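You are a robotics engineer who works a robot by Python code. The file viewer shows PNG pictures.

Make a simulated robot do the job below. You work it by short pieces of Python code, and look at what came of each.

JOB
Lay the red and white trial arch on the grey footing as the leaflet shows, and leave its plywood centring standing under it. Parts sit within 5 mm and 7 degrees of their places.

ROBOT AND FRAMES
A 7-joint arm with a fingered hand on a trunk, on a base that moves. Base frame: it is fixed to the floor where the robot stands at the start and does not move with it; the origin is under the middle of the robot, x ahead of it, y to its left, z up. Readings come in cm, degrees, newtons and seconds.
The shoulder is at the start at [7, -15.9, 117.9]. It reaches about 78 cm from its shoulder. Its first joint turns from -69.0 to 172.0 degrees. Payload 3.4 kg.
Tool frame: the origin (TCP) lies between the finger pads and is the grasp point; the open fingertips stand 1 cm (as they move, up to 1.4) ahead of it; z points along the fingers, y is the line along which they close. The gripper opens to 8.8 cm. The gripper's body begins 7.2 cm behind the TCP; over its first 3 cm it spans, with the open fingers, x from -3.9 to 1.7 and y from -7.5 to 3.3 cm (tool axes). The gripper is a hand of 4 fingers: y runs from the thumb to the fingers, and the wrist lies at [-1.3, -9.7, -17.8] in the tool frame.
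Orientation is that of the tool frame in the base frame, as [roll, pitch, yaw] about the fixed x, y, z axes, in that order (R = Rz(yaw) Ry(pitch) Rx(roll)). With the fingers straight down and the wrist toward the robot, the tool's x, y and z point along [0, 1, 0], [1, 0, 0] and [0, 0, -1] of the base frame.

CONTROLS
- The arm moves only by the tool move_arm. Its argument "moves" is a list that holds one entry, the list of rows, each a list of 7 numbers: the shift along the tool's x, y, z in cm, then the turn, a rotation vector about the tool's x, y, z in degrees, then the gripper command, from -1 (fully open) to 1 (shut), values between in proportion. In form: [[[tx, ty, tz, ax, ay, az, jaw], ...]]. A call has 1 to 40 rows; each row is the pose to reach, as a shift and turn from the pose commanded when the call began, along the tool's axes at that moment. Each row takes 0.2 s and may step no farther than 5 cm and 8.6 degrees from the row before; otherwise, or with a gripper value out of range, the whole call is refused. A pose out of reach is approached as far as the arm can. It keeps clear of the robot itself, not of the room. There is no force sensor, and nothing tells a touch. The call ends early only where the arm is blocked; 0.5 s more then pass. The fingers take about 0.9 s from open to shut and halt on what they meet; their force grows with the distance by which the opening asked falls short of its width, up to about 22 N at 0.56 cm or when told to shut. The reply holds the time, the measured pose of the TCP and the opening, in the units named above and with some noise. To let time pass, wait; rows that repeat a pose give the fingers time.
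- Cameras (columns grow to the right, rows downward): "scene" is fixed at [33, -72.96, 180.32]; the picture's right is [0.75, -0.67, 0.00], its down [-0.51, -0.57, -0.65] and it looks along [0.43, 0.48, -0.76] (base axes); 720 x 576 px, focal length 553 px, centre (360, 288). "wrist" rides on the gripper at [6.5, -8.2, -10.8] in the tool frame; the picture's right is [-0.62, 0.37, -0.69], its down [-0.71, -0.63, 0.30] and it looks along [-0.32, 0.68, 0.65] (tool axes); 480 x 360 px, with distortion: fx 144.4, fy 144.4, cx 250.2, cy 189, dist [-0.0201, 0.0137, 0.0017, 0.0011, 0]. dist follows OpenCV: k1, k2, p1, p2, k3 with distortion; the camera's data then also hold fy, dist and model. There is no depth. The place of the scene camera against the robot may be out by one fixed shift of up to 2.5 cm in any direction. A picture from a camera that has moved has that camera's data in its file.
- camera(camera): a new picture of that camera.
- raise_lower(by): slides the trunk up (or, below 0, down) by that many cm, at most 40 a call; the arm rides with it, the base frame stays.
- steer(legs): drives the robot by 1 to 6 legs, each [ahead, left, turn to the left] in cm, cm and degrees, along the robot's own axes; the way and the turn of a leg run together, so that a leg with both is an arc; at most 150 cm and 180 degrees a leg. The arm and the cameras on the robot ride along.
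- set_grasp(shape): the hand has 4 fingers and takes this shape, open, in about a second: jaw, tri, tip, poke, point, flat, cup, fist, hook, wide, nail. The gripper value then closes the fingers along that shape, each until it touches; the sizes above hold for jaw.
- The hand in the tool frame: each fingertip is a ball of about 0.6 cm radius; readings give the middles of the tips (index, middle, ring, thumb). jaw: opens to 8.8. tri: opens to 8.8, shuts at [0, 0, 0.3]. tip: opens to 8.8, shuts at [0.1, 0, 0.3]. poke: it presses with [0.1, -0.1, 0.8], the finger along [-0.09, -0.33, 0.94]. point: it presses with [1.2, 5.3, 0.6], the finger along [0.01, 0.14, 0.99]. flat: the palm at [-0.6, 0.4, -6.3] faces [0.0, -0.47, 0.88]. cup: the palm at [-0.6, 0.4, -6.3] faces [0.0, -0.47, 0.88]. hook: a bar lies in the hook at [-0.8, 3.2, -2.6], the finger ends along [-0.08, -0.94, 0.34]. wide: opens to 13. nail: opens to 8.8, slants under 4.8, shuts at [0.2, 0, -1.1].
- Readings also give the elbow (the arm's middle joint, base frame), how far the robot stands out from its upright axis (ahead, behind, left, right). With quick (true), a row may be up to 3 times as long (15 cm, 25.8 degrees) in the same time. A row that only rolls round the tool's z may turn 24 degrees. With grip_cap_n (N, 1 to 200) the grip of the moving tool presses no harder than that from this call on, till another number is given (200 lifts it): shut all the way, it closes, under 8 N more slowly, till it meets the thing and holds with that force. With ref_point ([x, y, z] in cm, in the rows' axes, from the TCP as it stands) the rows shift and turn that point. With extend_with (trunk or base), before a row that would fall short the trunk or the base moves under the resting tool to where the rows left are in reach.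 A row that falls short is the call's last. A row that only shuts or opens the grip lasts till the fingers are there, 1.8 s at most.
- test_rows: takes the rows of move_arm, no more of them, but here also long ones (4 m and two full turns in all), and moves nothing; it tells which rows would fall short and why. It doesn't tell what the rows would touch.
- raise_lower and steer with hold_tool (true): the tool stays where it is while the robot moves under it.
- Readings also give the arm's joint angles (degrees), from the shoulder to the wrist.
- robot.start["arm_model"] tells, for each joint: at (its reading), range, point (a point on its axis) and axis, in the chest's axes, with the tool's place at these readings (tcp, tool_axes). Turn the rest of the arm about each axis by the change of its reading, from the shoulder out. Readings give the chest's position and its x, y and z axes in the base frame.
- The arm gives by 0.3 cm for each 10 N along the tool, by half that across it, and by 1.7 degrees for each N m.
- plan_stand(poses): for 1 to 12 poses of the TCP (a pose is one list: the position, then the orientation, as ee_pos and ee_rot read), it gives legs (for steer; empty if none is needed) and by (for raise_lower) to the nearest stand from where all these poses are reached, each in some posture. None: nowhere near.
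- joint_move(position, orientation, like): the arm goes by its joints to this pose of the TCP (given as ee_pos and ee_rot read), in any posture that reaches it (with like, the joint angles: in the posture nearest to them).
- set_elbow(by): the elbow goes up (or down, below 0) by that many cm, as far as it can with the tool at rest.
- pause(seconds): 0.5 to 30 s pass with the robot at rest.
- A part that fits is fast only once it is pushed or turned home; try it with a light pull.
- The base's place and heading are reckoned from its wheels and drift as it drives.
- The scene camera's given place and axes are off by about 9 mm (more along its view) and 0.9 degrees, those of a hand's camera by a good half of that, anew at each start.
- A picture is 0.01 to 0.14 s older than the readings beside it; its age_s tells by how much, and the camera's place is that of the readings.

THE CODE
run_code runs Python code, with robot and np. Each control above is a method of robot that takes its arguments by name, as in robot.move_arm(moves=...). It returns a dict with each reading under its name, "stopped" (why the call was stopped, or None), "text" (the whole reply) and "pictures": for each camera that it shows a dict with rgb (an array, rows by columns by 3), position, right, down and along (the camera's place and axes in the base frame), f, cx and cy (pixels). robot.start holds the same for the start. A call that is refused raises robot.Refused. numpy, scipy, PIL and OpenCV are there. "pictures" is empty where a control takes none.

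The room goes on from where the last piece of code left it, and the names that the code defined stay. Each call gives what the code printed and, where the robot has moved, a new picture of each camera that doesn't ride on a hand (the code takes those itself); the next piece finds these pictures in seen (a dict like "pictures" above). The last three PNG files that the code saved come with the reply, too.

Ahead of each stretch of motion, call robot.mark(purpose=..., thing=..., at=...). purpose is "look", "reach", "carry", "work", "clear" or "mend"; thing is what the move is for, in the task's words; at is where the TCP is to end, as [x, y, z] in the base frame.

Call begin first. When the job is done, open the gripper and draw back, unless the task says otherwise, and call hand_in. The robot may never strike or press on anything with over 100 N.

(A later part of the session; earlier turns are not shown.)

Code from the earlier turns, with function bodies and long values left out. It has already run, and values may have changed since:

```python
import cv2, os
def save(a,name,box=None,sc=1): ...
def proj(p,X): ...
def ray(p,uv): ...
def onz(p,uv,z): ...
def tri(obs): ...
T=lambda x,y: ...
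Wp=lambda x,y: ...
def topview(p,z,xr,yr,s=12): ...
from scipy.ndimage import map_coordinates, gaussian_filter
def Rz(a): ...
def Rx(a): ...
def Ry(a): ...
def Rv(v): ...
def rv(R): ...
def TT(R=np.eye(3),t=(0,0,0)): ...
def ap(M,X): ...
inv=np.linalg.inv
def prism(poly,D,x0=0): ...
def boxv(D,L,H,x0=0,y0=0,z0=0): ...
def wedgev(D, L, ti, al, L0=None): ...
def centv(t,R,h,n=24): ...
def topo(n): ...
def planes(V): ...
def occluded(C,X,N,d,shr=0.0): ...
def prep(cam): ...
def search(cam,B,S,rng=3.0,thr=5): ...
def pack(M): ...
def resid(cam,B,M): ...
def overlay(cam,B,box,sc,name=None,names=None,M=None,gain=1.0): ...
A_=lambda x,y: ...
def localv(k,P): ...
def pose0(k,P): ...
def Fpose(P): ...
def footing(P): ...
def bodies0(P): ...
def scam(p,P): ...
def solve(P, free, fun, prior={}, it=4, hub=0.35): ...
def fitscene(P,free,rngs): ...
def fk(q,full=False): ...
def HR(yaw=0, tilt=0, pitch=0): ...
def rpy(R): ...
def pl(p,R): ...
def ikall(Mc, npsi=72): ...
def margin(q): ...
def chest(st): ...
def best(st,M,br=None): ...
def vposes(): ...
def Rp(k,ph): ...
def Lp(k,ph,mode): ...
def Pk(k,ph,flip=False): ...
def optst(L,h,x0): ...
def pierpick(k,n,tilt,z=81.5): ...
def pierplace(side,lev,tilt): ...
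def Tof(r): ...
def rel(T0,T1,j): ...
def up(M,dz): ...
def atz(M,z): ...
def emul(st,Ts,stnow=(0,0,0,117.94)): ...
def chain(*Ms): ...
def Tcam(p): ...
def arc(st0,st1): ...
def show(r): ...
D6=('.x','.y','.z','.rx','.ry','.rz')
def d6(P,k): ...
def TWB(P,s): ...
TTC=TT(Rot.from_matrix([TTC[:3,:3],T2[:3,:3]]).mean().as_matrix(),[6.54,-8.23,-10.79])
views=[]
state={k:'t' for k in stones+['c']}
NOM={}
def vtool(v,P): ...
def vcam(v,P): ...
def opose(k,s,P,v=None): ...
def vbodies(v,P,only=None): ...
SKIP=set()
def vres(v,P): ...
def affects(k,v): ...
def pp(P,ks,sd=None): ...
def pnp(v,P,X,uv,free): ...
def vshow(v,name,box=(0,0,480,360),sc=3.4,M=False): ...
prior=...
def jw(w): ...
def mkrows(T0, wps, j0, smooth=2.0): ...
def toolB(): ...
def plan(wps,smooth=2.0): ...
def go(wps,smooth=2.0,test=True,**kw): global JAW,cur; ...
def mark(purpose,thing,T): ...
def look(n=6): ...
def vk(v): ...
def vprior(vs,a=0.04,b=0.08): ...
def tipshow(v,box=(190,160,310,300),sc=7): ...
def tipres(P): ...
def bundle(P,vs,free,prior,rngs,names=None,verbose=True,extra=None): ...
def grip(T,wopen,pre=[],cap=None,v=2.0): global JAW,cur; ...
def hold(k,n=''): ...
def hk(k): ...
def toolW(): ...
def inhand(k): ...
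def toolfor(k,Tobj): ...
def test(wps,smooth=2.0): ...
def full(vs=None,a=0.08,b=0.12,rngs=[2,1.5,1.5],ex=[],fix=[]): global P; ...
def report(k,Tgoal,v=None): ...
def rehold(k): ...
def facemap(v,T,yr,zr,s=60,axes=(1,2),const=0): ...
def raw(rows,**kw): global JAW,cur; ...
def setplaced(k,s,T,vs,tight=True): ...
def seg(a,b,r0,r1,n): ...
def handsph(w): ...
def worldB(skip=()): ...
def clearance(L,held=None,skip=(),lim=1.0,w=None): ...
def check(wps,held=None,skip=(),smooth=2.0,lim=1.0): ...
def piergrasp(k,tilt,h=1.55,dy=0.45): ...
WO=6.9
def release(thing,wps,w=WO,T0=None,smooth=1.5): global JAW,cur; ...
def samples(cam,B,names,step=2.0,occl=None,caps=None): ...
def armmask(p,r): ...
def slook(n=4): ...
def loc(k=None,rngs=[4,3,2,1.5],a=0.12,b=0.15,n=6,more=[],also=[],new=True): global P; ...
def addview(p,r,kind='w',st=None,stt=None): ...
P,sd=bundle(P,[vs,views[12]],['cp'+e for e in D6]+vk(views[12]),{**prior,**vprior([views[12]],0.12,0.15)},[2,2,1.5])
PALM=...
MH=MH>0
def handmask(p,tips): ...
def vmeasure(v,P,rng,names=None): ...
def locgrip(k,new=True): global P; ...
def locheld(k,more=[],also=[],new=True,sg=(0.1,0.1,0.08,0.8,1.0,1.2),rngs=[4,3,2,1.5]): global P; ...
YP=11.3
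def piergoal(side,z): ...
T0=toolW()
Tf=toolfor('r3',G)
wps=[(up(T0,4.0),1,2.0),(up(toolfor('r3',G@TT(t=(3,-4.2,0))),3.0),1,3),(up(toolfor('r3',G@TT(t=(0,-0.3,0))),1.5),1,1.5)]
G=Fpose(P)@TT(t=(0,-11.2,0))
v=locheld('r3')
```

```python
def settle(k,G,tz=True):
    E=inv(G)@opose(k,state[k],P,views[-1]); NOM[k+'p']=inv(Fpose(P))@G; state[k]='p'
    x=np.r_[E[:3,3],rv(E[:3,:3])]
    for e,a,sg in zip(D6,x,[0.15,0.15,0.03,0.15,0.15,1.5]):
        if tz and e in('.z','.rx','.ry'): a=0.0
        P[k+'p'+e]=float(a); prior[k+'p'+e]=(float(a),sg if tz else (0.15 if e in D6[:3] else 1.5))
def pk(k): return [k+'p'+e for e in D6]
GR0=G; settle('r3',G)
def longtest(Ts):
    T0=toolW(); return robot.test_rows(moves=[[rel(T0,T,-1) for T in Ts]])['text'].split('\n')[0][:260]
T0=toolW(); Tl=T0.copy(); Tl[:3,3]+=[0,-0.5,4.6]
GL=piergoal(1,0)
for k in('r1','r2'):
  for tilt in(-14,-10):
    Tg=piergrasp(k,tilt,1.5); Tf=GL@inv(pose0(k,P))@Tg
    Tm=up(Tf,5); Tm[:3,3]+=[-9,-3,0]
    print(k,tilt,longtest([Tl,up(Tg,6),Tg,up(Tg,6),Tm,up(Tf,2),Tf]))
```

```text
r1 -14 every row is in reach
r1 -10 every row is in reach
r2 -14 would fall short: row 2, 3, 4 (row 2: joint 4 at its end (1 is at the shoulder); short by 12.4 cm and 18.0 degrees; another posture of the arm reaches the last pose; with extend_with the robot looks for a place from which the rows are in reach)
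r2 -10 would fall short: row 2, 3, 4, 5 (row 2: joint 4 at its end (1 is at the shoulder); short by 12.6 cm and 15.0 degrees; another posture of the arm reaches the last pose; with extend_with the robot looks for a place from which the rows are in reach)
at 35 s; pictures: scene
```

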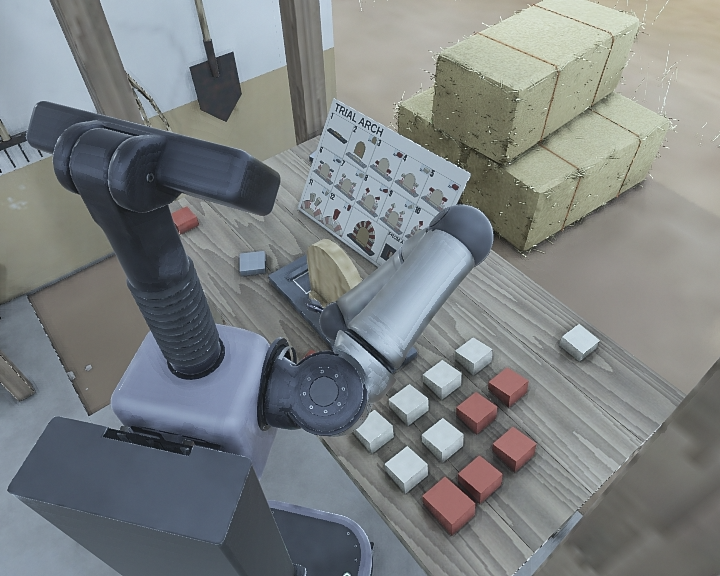

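```python
release('red pier block',[(Tl,jw(WO),2.0)],T0=up(T0,-0.1))
v=loc(more=pk('r3')); report('r3',GR0)
Tg=piergrasp('r1',-12,1.5)
wps=[(TT(HR(5,-2),(70,-21.5,89)),jw(WO),3.5),(up(Tg,5),jw(WO),3.5),(up(Tg,3.5),jw(WO),2)]
check(wps,lim=1.5)
```

```text
None 37.7 [76.91, -22.3, 90.22] [179.5, -7.4, 87.5] 6.99 [125.6, 33.8, 26.6, 140.8, -135.7, -69.3, 155.5] el [77.12, -41.64, 129.67] [36.77, -32.97, 35.5] [36.9, -33.08, 117.72]
mad [('v105', 612, 0.22)]
v105.x=-0.09(0.01) v105.y=0.01(0.01) v105.z=-0.06(0.01) v105.rx=0.04(0.12) v105.ry=-0.11(0.03) v105.rz=0.07(0.03) r3p.x=0.14(0.03) r3p.y=0.01(0.04) r3p.z=0.01(0.03) r3p.rx=-0.00(0.15) r3p.ry=0.00(0.15) r3p.rz=-0.04(0.69)
r3 from goal [0.14 0.01 0.01] [-0.    0.   -0.04]
7 every row is in reach
   {('finger', 'c'): (-0.5, 2), ('tip', 'c'): (0.33, 2), ('palm', 'c'): (0.95, 2), ('tip', 'r1'): (1.14, 6)}
at 38 s; pictures: scene
```

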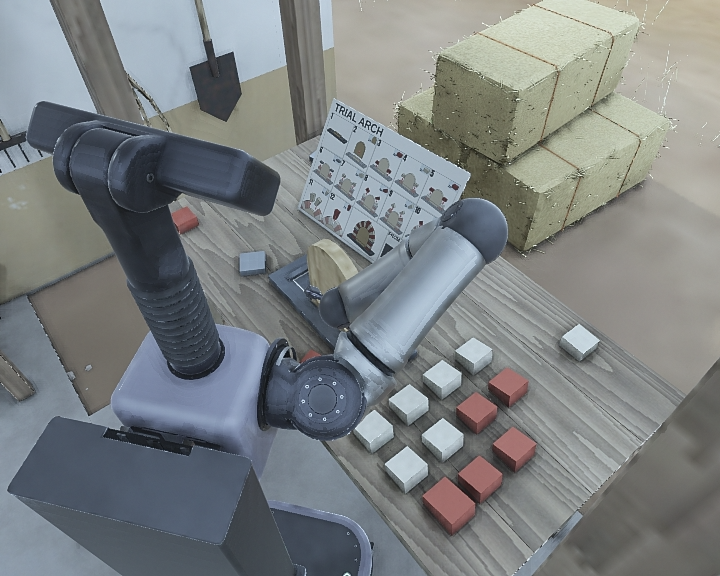

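```python
for y,z,yaw,tl in[(-23,87.5,-3,4),(-23,87,5,0),(-23.5,87,0,-4),(-23,86.8,-10,2)]:
    wps=[(TT(HR(yaw,tl),(70.5,y,z)),jw(WO),3.0),(up(Tg,3.6),jw(WO),2.5)]
    check(wps,lim=1.5)
```

```text
8 would fall short: row 3 (row 3: joint 4 at its end (1 is at the shoulder); short by 0.9 cm and 0.0 degrees; another posture of the arm reaches the last pose; with extend_with the robot looks for a place from which the rows are in 
   {('tip', 'c'): (1.3, 3), ('finger', 'c'): (0.77, 3), ('tip', 'r3'): (1.42, 4), ('tip', 'r1'): (1.24, 7)}
7 every row is in reach
   {('finger', 'c'): (0.38, 3), ('tip', 'c'): (0.91, 3), ('palm', 'c'): (1.37, 2), ('tip', 'r3'): (1.14, 3), ('tip', 'r1'): (1.24, 6)}
7 every row is in reach
   {('finger', 'c'): (0.56, 3), ('palm', 'c'): (1.46, 2), ('tip', 'r3'): (1.13, 3), ('tip', 'c'): (1.37, 3), ('tip', 'r1'): (1.24, 6)}
8 every row is in reach
   {('tip', 'r3'): (1.0, 3), ('finger', 'c'): (1.02, 3), ('tip', 'r1'): (1.24, 7)}
at 38 s; pictures: scene
```

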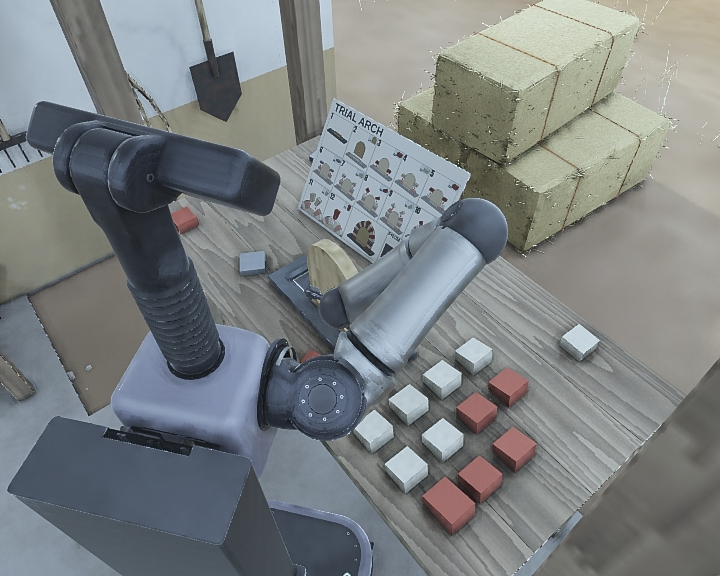

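```python
mark('reach','red pier block',Tg)
go([(TT(HR(-10,2),(70.3,-23,86.9)),jw(WO),3.0),(up(Tg,3.6),jw(WO),2.5)])
def tk(k): return [k+e for e in('.x','.y','.a')]
def locpick(k,sg=0.1):
    for kk,s in zip(tk(k),(sg,sg,sg*10)): prior[kk]=(P[kk],s)
    v=loc(more=tk(k))
    for kk in tk(k): prior.pop(kk)
    return v
v=locpick('r1'); vshow(v,'b.png')
Tg=piergrasp('r1',-12,1.5); print('to go',(inv(toolW())@Tg)[:3,3])
grip(Tg,WO,v=1.6); v=locgrip('r1'); vshow(v,'a.png',(120,140,360,330),5)
GL=Fpose(P)@TT(t=(0,11.3,0)); T0=toolW(); Tf=toolfor('r1',GL)
wps=[(up(T0,4.2),1,2.0),(toolfor('r1',GL@TT(t=(-11,-8,3.2))),1,4),(toolfor('r1',GL@TT(t=(-7,2.0,3.2))),1,4),(toolfor('r1',GL@TT(t=(-1,1.5,2.6))),1,3),(toolfor('r1',GL@TT(t=(0,0.3,1.5))),1,1.5)]
check(wps,held='r1',lim=1.5)
```

```text
8 rows; None 39.8 [64.19, -18.36, 87.32] [180.0, 12.0, 103.8] 6.99 [111.6, 2.1, 45.9, 135.3, -113.6, -82.8, 152.1] el [73.17, -25.84, 126.3] [36.77, -32.97, 35.5] [36.87, -32.99, 117.88]
  off [-0.01  0.07 -0.08] [-0.15  0.15 -0.09]
mad [('v106', 800, 0.25)]
v106.x=0.01(0.02) v106.y=0.04(0.02) v106.z=-0.05(0.02) v106.rx=0.23(0.07) v106.ry=0.05(0.04) v106.rz=0.07(0.05) r1.x=65.14(0.03) r1.y=-19.92(0.03) r1.a=13.68(0.63)
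to go [ 0.79 -0.07  3.64]
None 42.6 [64.18, -18.39, 83.56] [179.8, 12.3, 103.7] 4.97 [105.8, -1.8, 41.2, 130.7, -117.8, -81.8, 155.1] el [72.61, -23.99, 123.34] [36.77, -32.97, 35.5] [36.86, -32.99, 117.88]
[[0.54, 3.02, 0.27], [-1.01, 2.99, 0.41], [-2.36, 2.99, 0.07], [0.13, -3.3, 0.29]]
  off [ 0.02 -0.12  0.11] [-0.34 -0.16 -0.27]
mad [('v107', 698, 0.21)]
v107.x=-0.06(0.02) v107.y=0.06(0.02) v107.z=-0.13(0.02) v107.rx=0.06(0.07) v107.ry=0.02(0.04) v107.rz=-0.01(0.06) r1h.x=-0.14(0.05) r1h.y=0.00(0.04) r1h.z=-0.01(0.04) r1h.rx=-0.04(0.37) r1h.ry=0.19(0.46) r1h.rz=-1.10(0.80)
13 every row is in reach
   {('tip', 'table'): (0.66, 0), ('HELD', 'table'): (0.16, 0), ('finger', 'c'): (0.89, 8), ('tip', 'c'): (1.03, 12), ('HELD', 'c'): (0.37, 12), ('HELD', 'stL'): (0.76, 12), ('tip', 'stL'): (1.26, 12), ('palm', 'c'): (1.32, 12)}
at 43 s; pictures: scene, b.png, a.png
```

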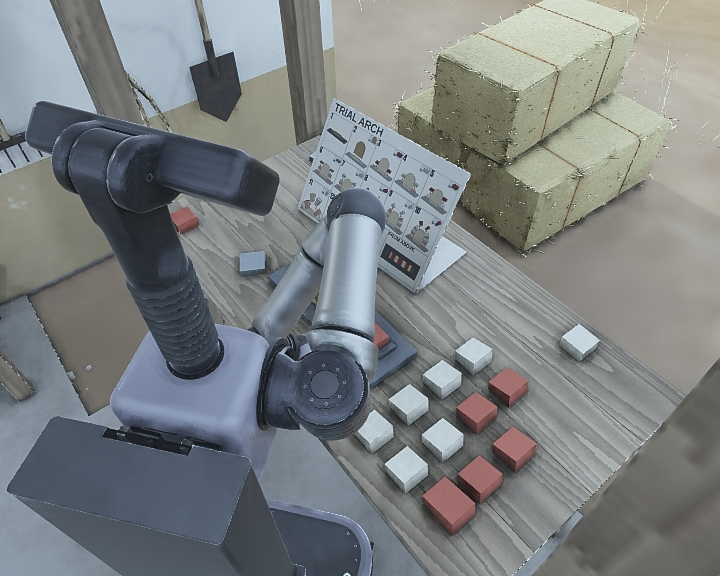

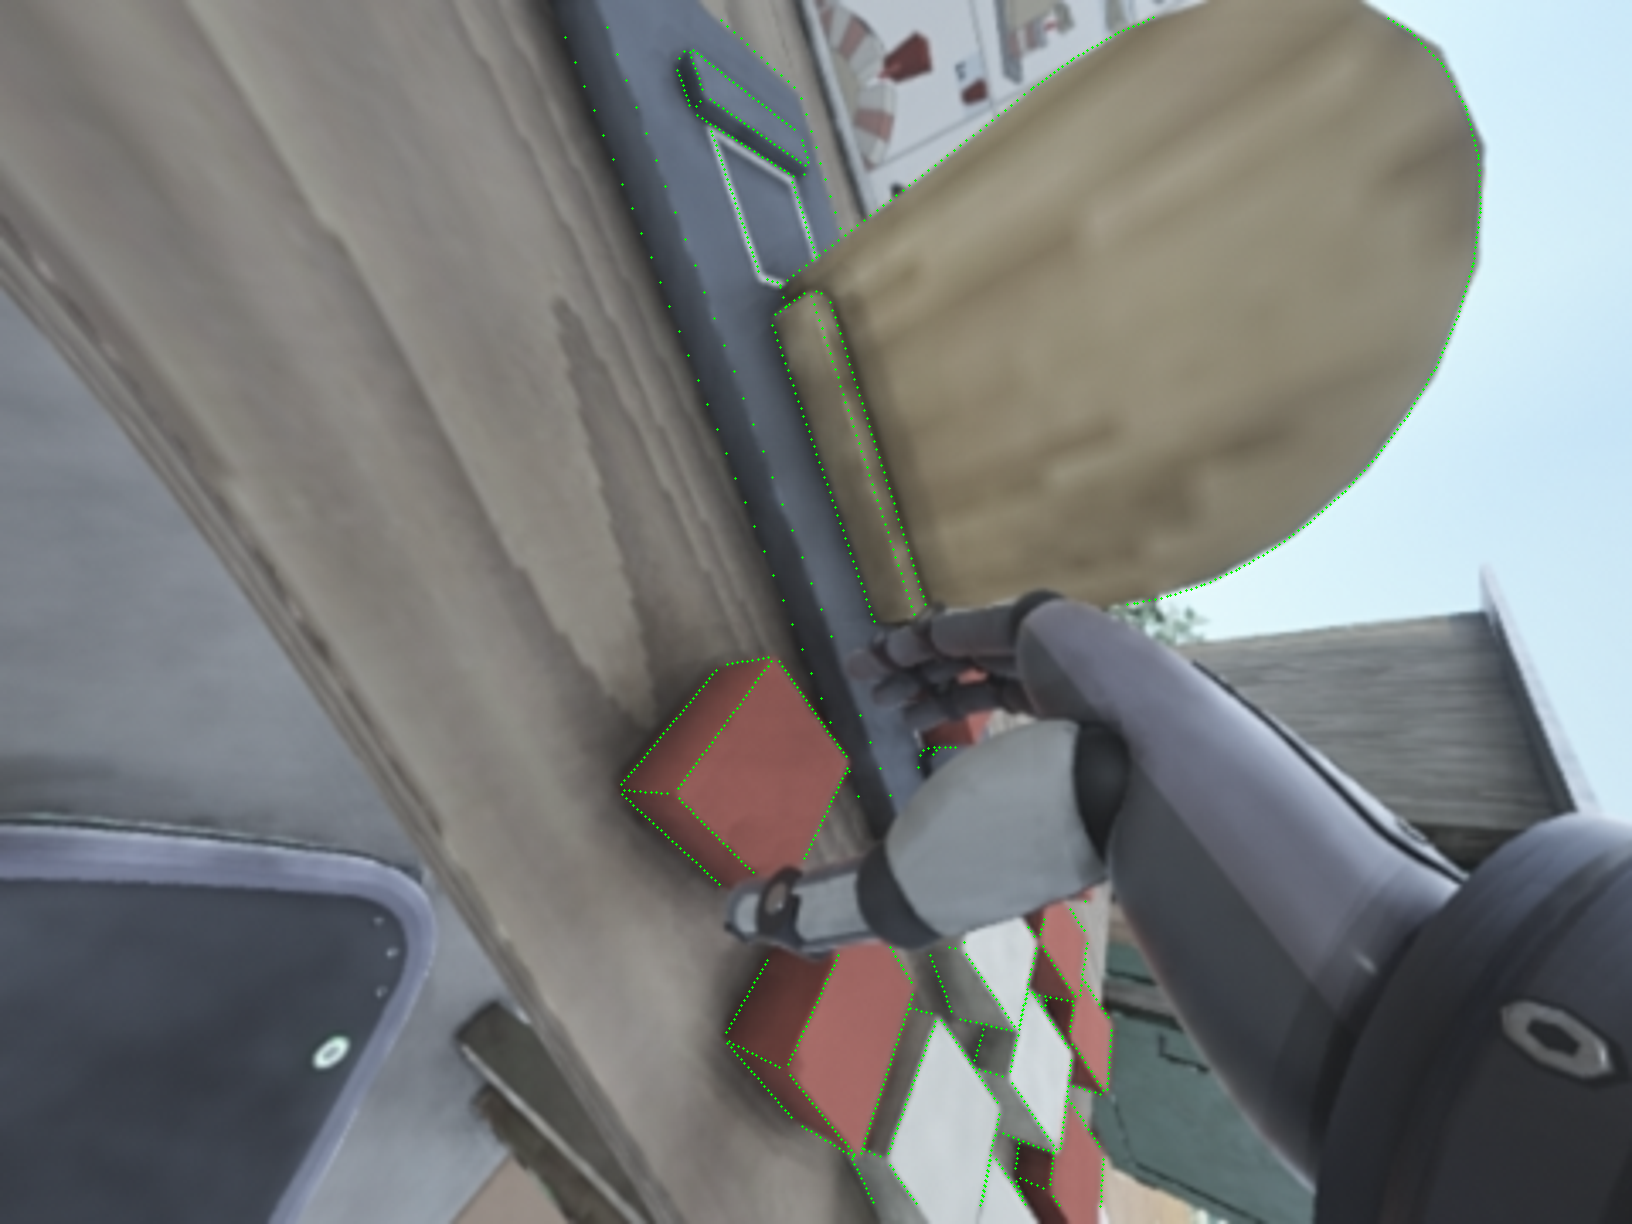

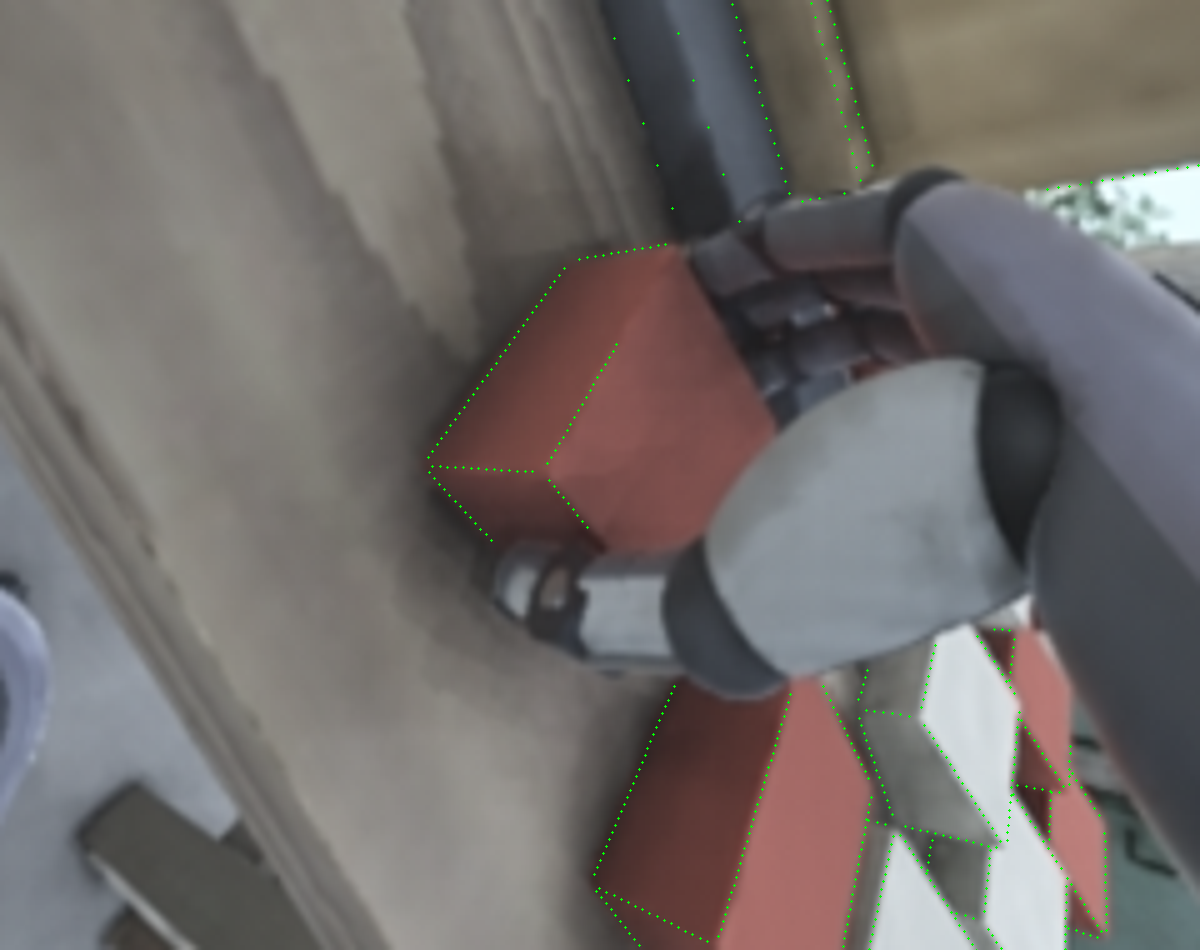

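```python
vv=views[-2]; Cp=opose('c','p',P)
im=facemap(vv,Cp,(11,-11),(21,0),70,(1,2),-P['c.t']/2)
im=np.clip(im,0,255).astype(np.uint8).copy()
for k in range(12):
    a=np.radians(180/11*k); cv2.line(im,(int((11-6*np.cos(a))*70),int((21-P['c.h']-6*np.sin(a))*70)),(int((11-8*np.cos(a))*70),int((21-P['c.h']-8*np.sin(a))*70)),(255,0,0),1)
save(im,'a.png')
def radial(vv,angs):
    c=vcam(vv,P); out=[]
    for a in angs:
        rr=np.arange(7.8,9.0,0.02); X=np.c_[np.full(len(rr),-P['c.t']/2),rr*np.cos(np.radians(a)),P['c.h']+rr*np.sin(np.radians(a))]
        uv=proj(c,ap(Cp,X))-0.5; g=map_coordinates(vv['cam']['rgb'][...,2],[uv[:,1],uv[:,0]],order=3); d=np.gradient(gaussian_filter(g,2)); out.append(rr[d.argmax()])
    return np.array(out)
angs=np.arange(0,181,2); print(np.c_[angs,radial(vv,angs)].T)
```

```text
[[  0.     2.     4.     6.     8.    10.    12.    14.    16.    18.    20.    22.    24.    26.    28.    30.    32.    34.    36.    38.    40.    42.
   44.    46.    48.    50.    52.    54.    56.    58.    60.    62.    64.    66.    68.    70.    72.    74.    76.    78.    80.    82.    84.    86.
   88.    90.    92.    94.    96.    98.   100.   102.   104.   106.   108.   110.   112.   114.   116.   118.   120.   122.   124.   126.   128.   130.
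  132.   134.   136.   138.   140.   142.   144.   146.   148.   150.   152.   154.   156.   158.   160.   162.   164.   166.   168.   170.   172.   174.
  176.   178.   180.  ]
 [  8.42   8.4    8.38   8.38   8.36   8.34   8.34   8.36   8.4    8.42   8.4    8.38   8.36   8.34   8.32   8.54   8.12   8.14   8.12   8.08   7.88   7.88
    8.12   8.14   8.14   8.26   8.36   8.42   8.42   8.42   8.42   8.44   8.48   8.48   8.46   8.44   8.42   8.42   8.42   8.44   8.48   8.48   8.46   8.44
    8.42   8.42   8.42   8.42   8.46   8.48   8.44   8.42   8.4    8.4    8.4    8.42   8.44   8.46   8.44   8.42   8.38   8.38   8.38   8.4    8.42   8.44
    8.42   8.4    8.36   8.36   8.36   8.36   8.38   8.42   8.38   8.36   8.32   8.34   8.32   8.32   8.36   8.38   8.36   8.32   8.32   8.3    8.3    8.28
    8.48   8.34   8.32]]
at 43 s; pictures: a.png
```

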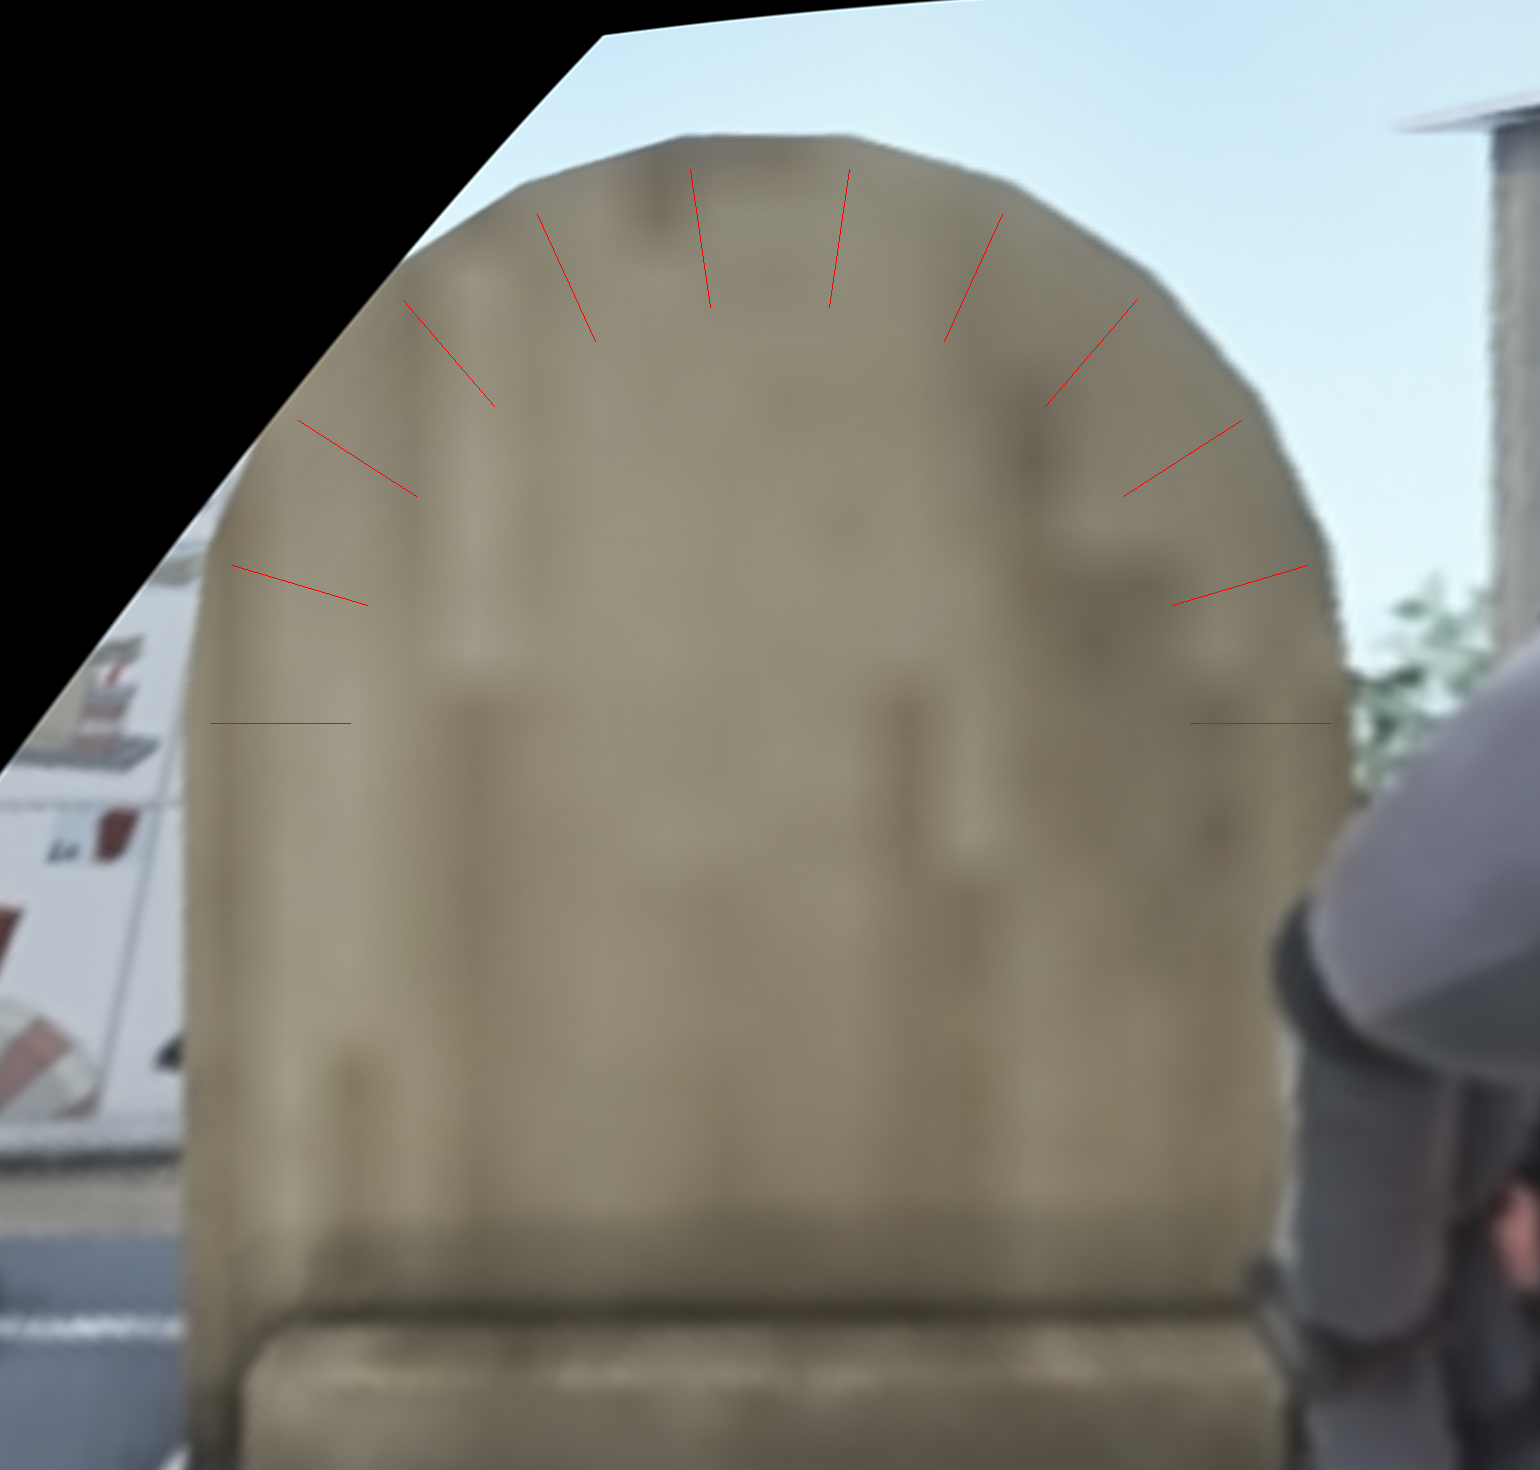

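```python
def centv(t,R,h,n=11):
    th=np.linspace(0,np.pi,n+1)
    return prism([(-R,0),(R,0)]+[(R*np.cos(a),h+R*np.sin(a)) for a in th],t)
byid=lambda *ids:[v for v in views if v['id'] in ['v%d'%i for i in ids]]
for k in ('r3h','r1h'):
    for e,s in zip(D6,[0.3,0.3,0.3,0.5,0.7,3]): prior[k+e]=(0,s)
for e,s in zip(D6,[0.2,0.2,0.2,1,1,2]): prior['r3h2'+e]=(0,s)
SEL=byid(0,1,2,3,5,11,12,13,101,103,105,106,107)
sd=full(SEL,rngs=[2,1.5,1.5]); pp(P,pk('c')+pk('r3')+hk('r1'),sd)
```

```text
mad [('v0', 1998, 0.13), ('v1', 529, 0.23), ('v2', 1074, 0.16), ('v3', 354, 0.16), ('v5', 765, 0.16), ('v11', 714, 0.16), ('v12', 770, 0.16), ('v101', 1199, 0.12), ('v13', 250, 0.16), ('v103', 572, 0.17), ('v105', 615, 0.17), ('v106', 796, 0.14), ('v107', 706, 0.13)]
F.D=12.94(0.03) F.L=37.86(0.07) F.H=1.88(0.03) ra.L=13.97(0.05) ra.w=1.39(0.02) ra.h=2.11(0.02) ra.g=3.13(0.03) st.D=6.91(0.05) st.w=1.41(0.02) st.h=0.73(0.02) st.y=14.13(0.03) sq.D=5.35(0.03) sq.i=8.62(0.03) c.t=2.96(0.02) c.R=8.41(0.02) c.h=10.83(0.03) p.D=5.45(0.02) p.L=5.46(0.02) p.H=2.86(0.02) g.D=5.70(0.10) g.L=5.94(0.11) g.H=2.16(0.14) v.D=5.49(0.01) v.L=5.48(0.01) v.t=2.26(0.02) v.al=16.44(0.18) k.L=7.22(0.05) s.rx=0.82(0.09) s.ry=0.75(0.10) s.z=-1.55(0.21) o.z=-2.08(0.11) o0.x=0.45(0.23) o0.y=-0.39(0.23) o0.a=0.03(0.23) o1.x=0.82(0.20) o1.y=-1.12(0.17) o1.a=0.33(0.11) w.x=0.15(0.07) w.y=-0.98(0.08) w.z=0.59(0.14) w.rx=-0.71(0.09) w.ry=-0.11(0.06) w.rz=-0.26(0.08)
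v1 [-0.   -0.   -0.   -0.03  0.03  0.  ]
v2 [-0.03  0.04  0.02 -0.02 -0.07  0.02]
v3 [-0.02 -0.01 -0.05  0.08 -0.02 -0.03]
v5 [ 0.05 -0.13  0.06  0.06  0.01 -0.  ]
v11 [ 0.02  0.03  0.12 -0.04 -0.    0.06]
v12 [ 0.04  0.02 -0.01 -0.03  0.05 -0.01]
v13 [-0.08 -0.03 -0.07 -0.   -0.03  0.02]
v103 [ 0.07  0.06  0.02  0.01  0.01 -0.08]
v105 [-0.07 -0.   -0.02 -0.01 -0.04  0.07]
v106 [ 0.02 -0.03  0.01  0.02  0.04  0.02]
v107 [-0.04  0.03 -0.06 -0.01  0.01 -0.04]
cp.x=-0.03(0.03) cp.y=-0.01(0.02) cp.z=0.01(0.02) cp.rx=-0.02(0.07) cp.ry=0.21(0.13) cp.rz=0.26(0.15) r3p.x=0.15(0.03) r3p.y=-0.02(0.04) r3p.z=0.01(0.03) r3p.rx=-0.00(0.15) r3p.ry=0.00(0.15) r3p.rz=0.10(0.67) r1h.x=-0.12(0.12) r1h.y=-0.04(0.10) r1h.z=-0.06(0.12) r1h.rx=-0.04(0.45) r1h.ry=0.18(0.53) r1h.rz=-0.80(0.88)
at 43 s; pictures: none, as the robot has not moved
```

```python
v=locgrip('r1',new=False)
GL=Fpose(P)@TT(t=(0,11.27,0)); T0=toolW(); Tf=toolfor('r1',GL)
wps=[(up(T0,4.2),1,2.0),(toolfor('r1',GL@TT(t=(-11.5,-8,3.2))),1,4),(toolfor('r1',GL@TT(t=(-7.5,2.4,3.2))),1,4),(toolfor('r1',GL@TT(t=(-1,1.6,2.6))),1,3),(toolfor('r1',GL@TT(t=(0,0.35,1.5))),1,1.5)]
mark('carry','red pier block',Tf)
go(wps); v=locheld('r1'); report('r1',GL); vshow(v,'a.png',(60,70,360,330),5);
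```

```text
mad [('v107', 710, 0.13)]
v107.x=-0.04(0.02) v107.y=0.03(0.02) v107.z=-0.06(0.01) v107.rx=-0.01(0.06) v107.ry=0.02(0.04) v107.rz=-0.05(0.06) r1h.x=-0.11(0.05) r1h.y=0.00(0.04) r1h.z=-0.01(0.04) r1h.rx=-0.03(0.37) r1h.ry=0.20(0.45) r1h.rz=-1.22(0.78)
14 rows; None 46.3 [78.4, 0.94, 86.87] [179.7, 12.2, 87.3] 4.92 [98.0, -8.1, 49.4, 67.9, -97.5, -79.2, 112.3] el [70.37, -21.22, 119.79] [36.77, -32.97, 35.5] [36.9, -33.04, 117.77]
  off [-0.11  0.01  0.2 ] [ 0.04 -0.13  0.18]
mad [('v108', 478, 0.19)]
v108.x=0.31(0.02) v108.y=0.07(0.01) v108.z=-0.05(0.05) v108.rx=0.00(0.11) v108.ry=0.00(0.09) v108.rz=0.05(0.04) r1h2.x=-0.05(0.05) r1h2.y=0.01(0.04) r1h2.z=-0.01(0.05) r1h2.rx=0.04(0.67) r1h2.ry=-0.14(0.62) r1h2.rz=0.08(0.63)
r1 from goal [0.03 0.52 1.3 ] [-0.09 -0.15 -0.15]
at 46 s; pictures: scene, a.png
```

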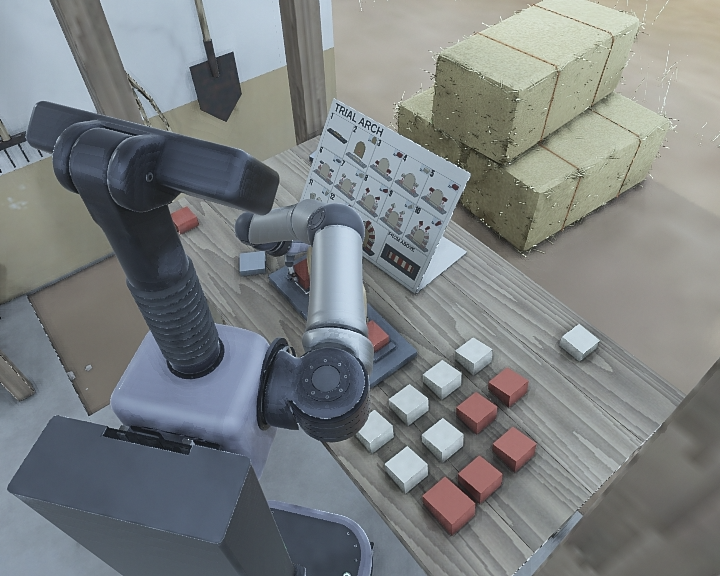

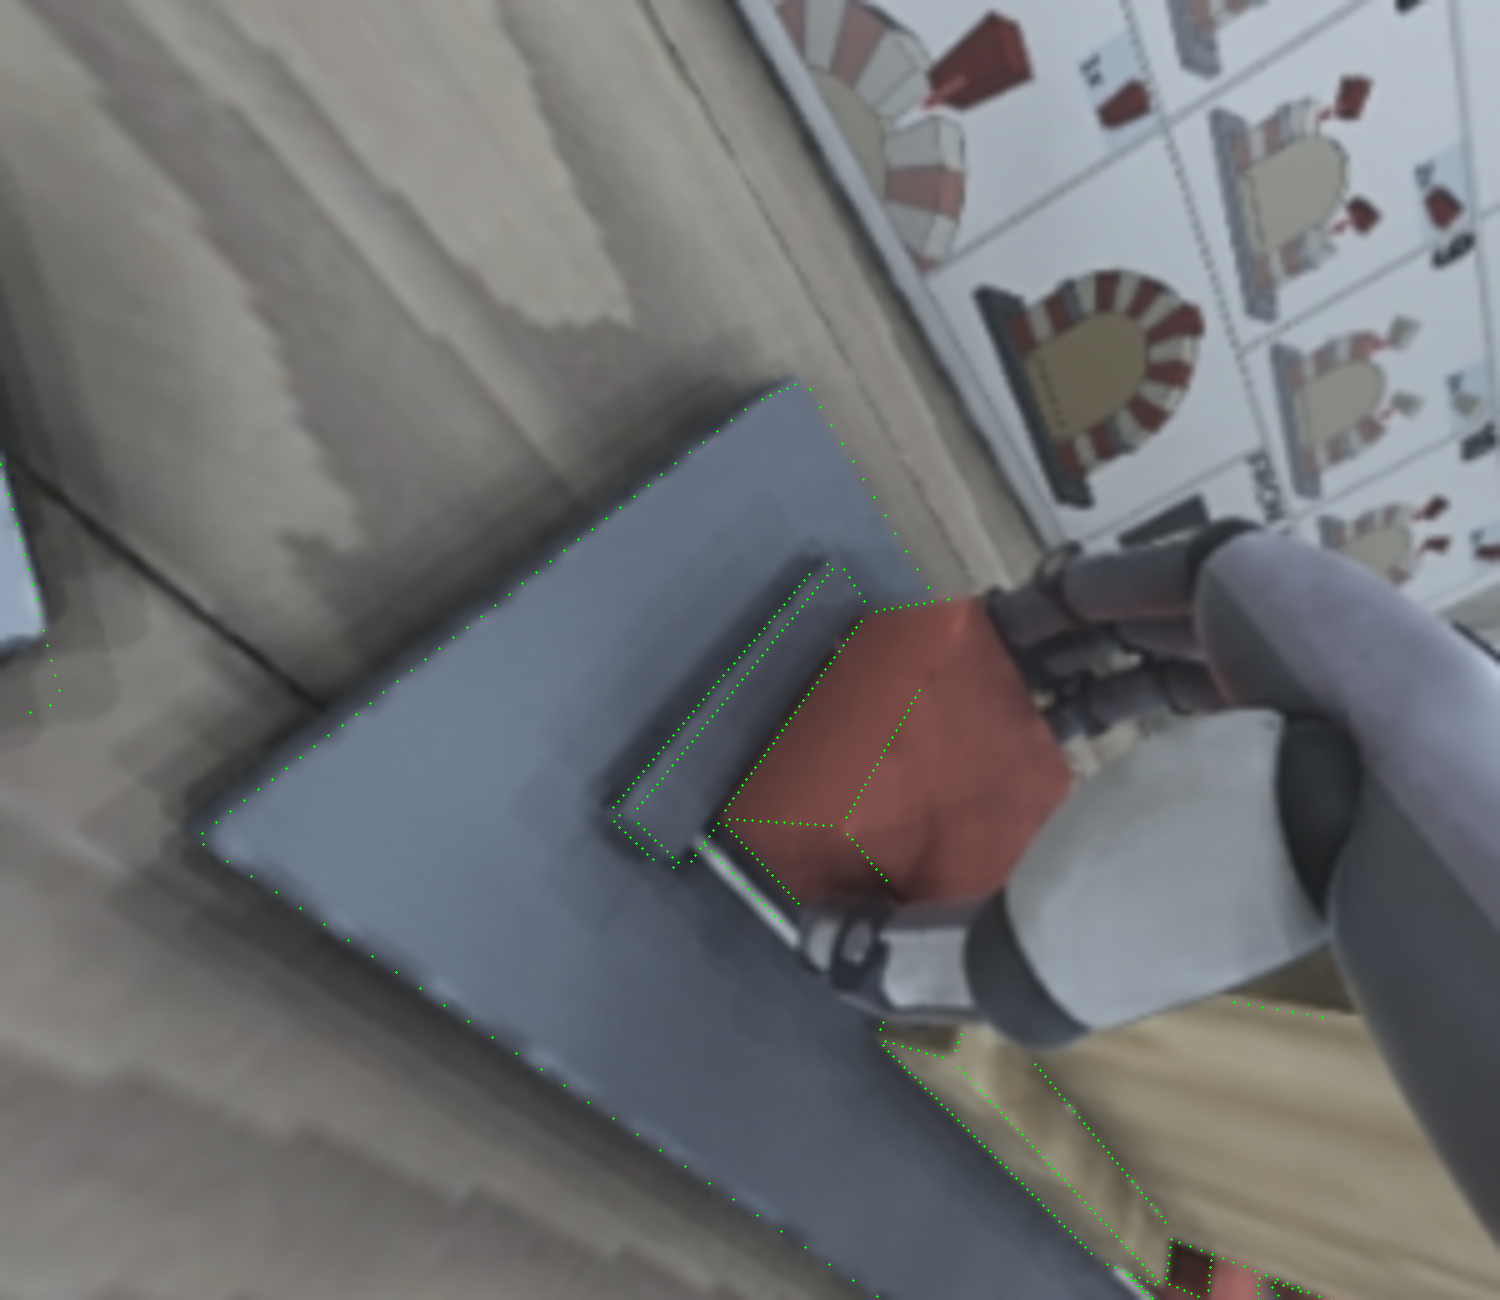

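```python
vshow(v,'a.png',M=True)
vs=slook()
def sshow(vs,name,box,sc):
    return overlay(scam(vs['cam'],P),vbodies_s(vs),box,sc,name,gain=1.3)
def vbodies_s(vs):
    B=footing(P)
    for k,s in vs['state'].items(): B[k]=ap(opose(k,s,P,views[-1]),localv(k,P))
    return B
sshow(vs,'b.png',(255,235,325,305),18)
r=vres(v,P); kk=np.array(['%s:%d-%d'%(s[0],s[1],s[2]) for s in v['M']['S']])
print({k:(int((kk==k).sum()),round(float(np.median(r[kk==k])),2)) for k in sorted(set(kk)) if (kk==k).sum()>4})
```

```text
{np.str_('F:0-1'): (36, -0.05), np.str_('F:1-5'): (40, 0.05), np.str_('F:3-7'): (7, 0.26), np.str_('F:6-7'): (12, -0.6), np.str_('a2:2-6'): (8, 0.19), np.str_('a2:6-7'): (6, 0.05), np.str_('b4:3-0'): (5, 0.07), np.str_('b4:3-7'): (5, -0.16), np.str_('c:1-2'): (7, 1.37), np.str_('c:12-13'): (5, -0.03), np.str_('c:13-0'): (33, 0.01), np.str_('g1:6-7'): (36, 0.01), np.str_('r1:0-1'): (14, 0.07), np.str_('r1:1-5'): (32, 0.05), np.str_('r1:2-3'): (9, 0.05), np.str_('r1:5-6'): (12, -0.13), np.str_('r1:6-7'): (26, 0.02), np.str_('r3:2-3'): (5, 0.01), np.str_('r3:3-0'): (6, 0.22), np.str_('r3:3-7'): (6, -0.44), np.str_('raR:0-1'): (24, -0.05), np.str_('raR:1-2'): (5, 0.81), np.str_('raR:2-3'): (16, -0.63), np.str_('raR:3-0'): (5, -0.14), np.str_('raR:6-7'): (9, -0.92), np.str_('sqL1:0-1'): (9, 0.41), np.str_('sqR1:0-1'): (5, -0.37), np.str_('stL:1-5'): (25, -0.63)}
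at 46 s; pictures: a.png, b.png
```

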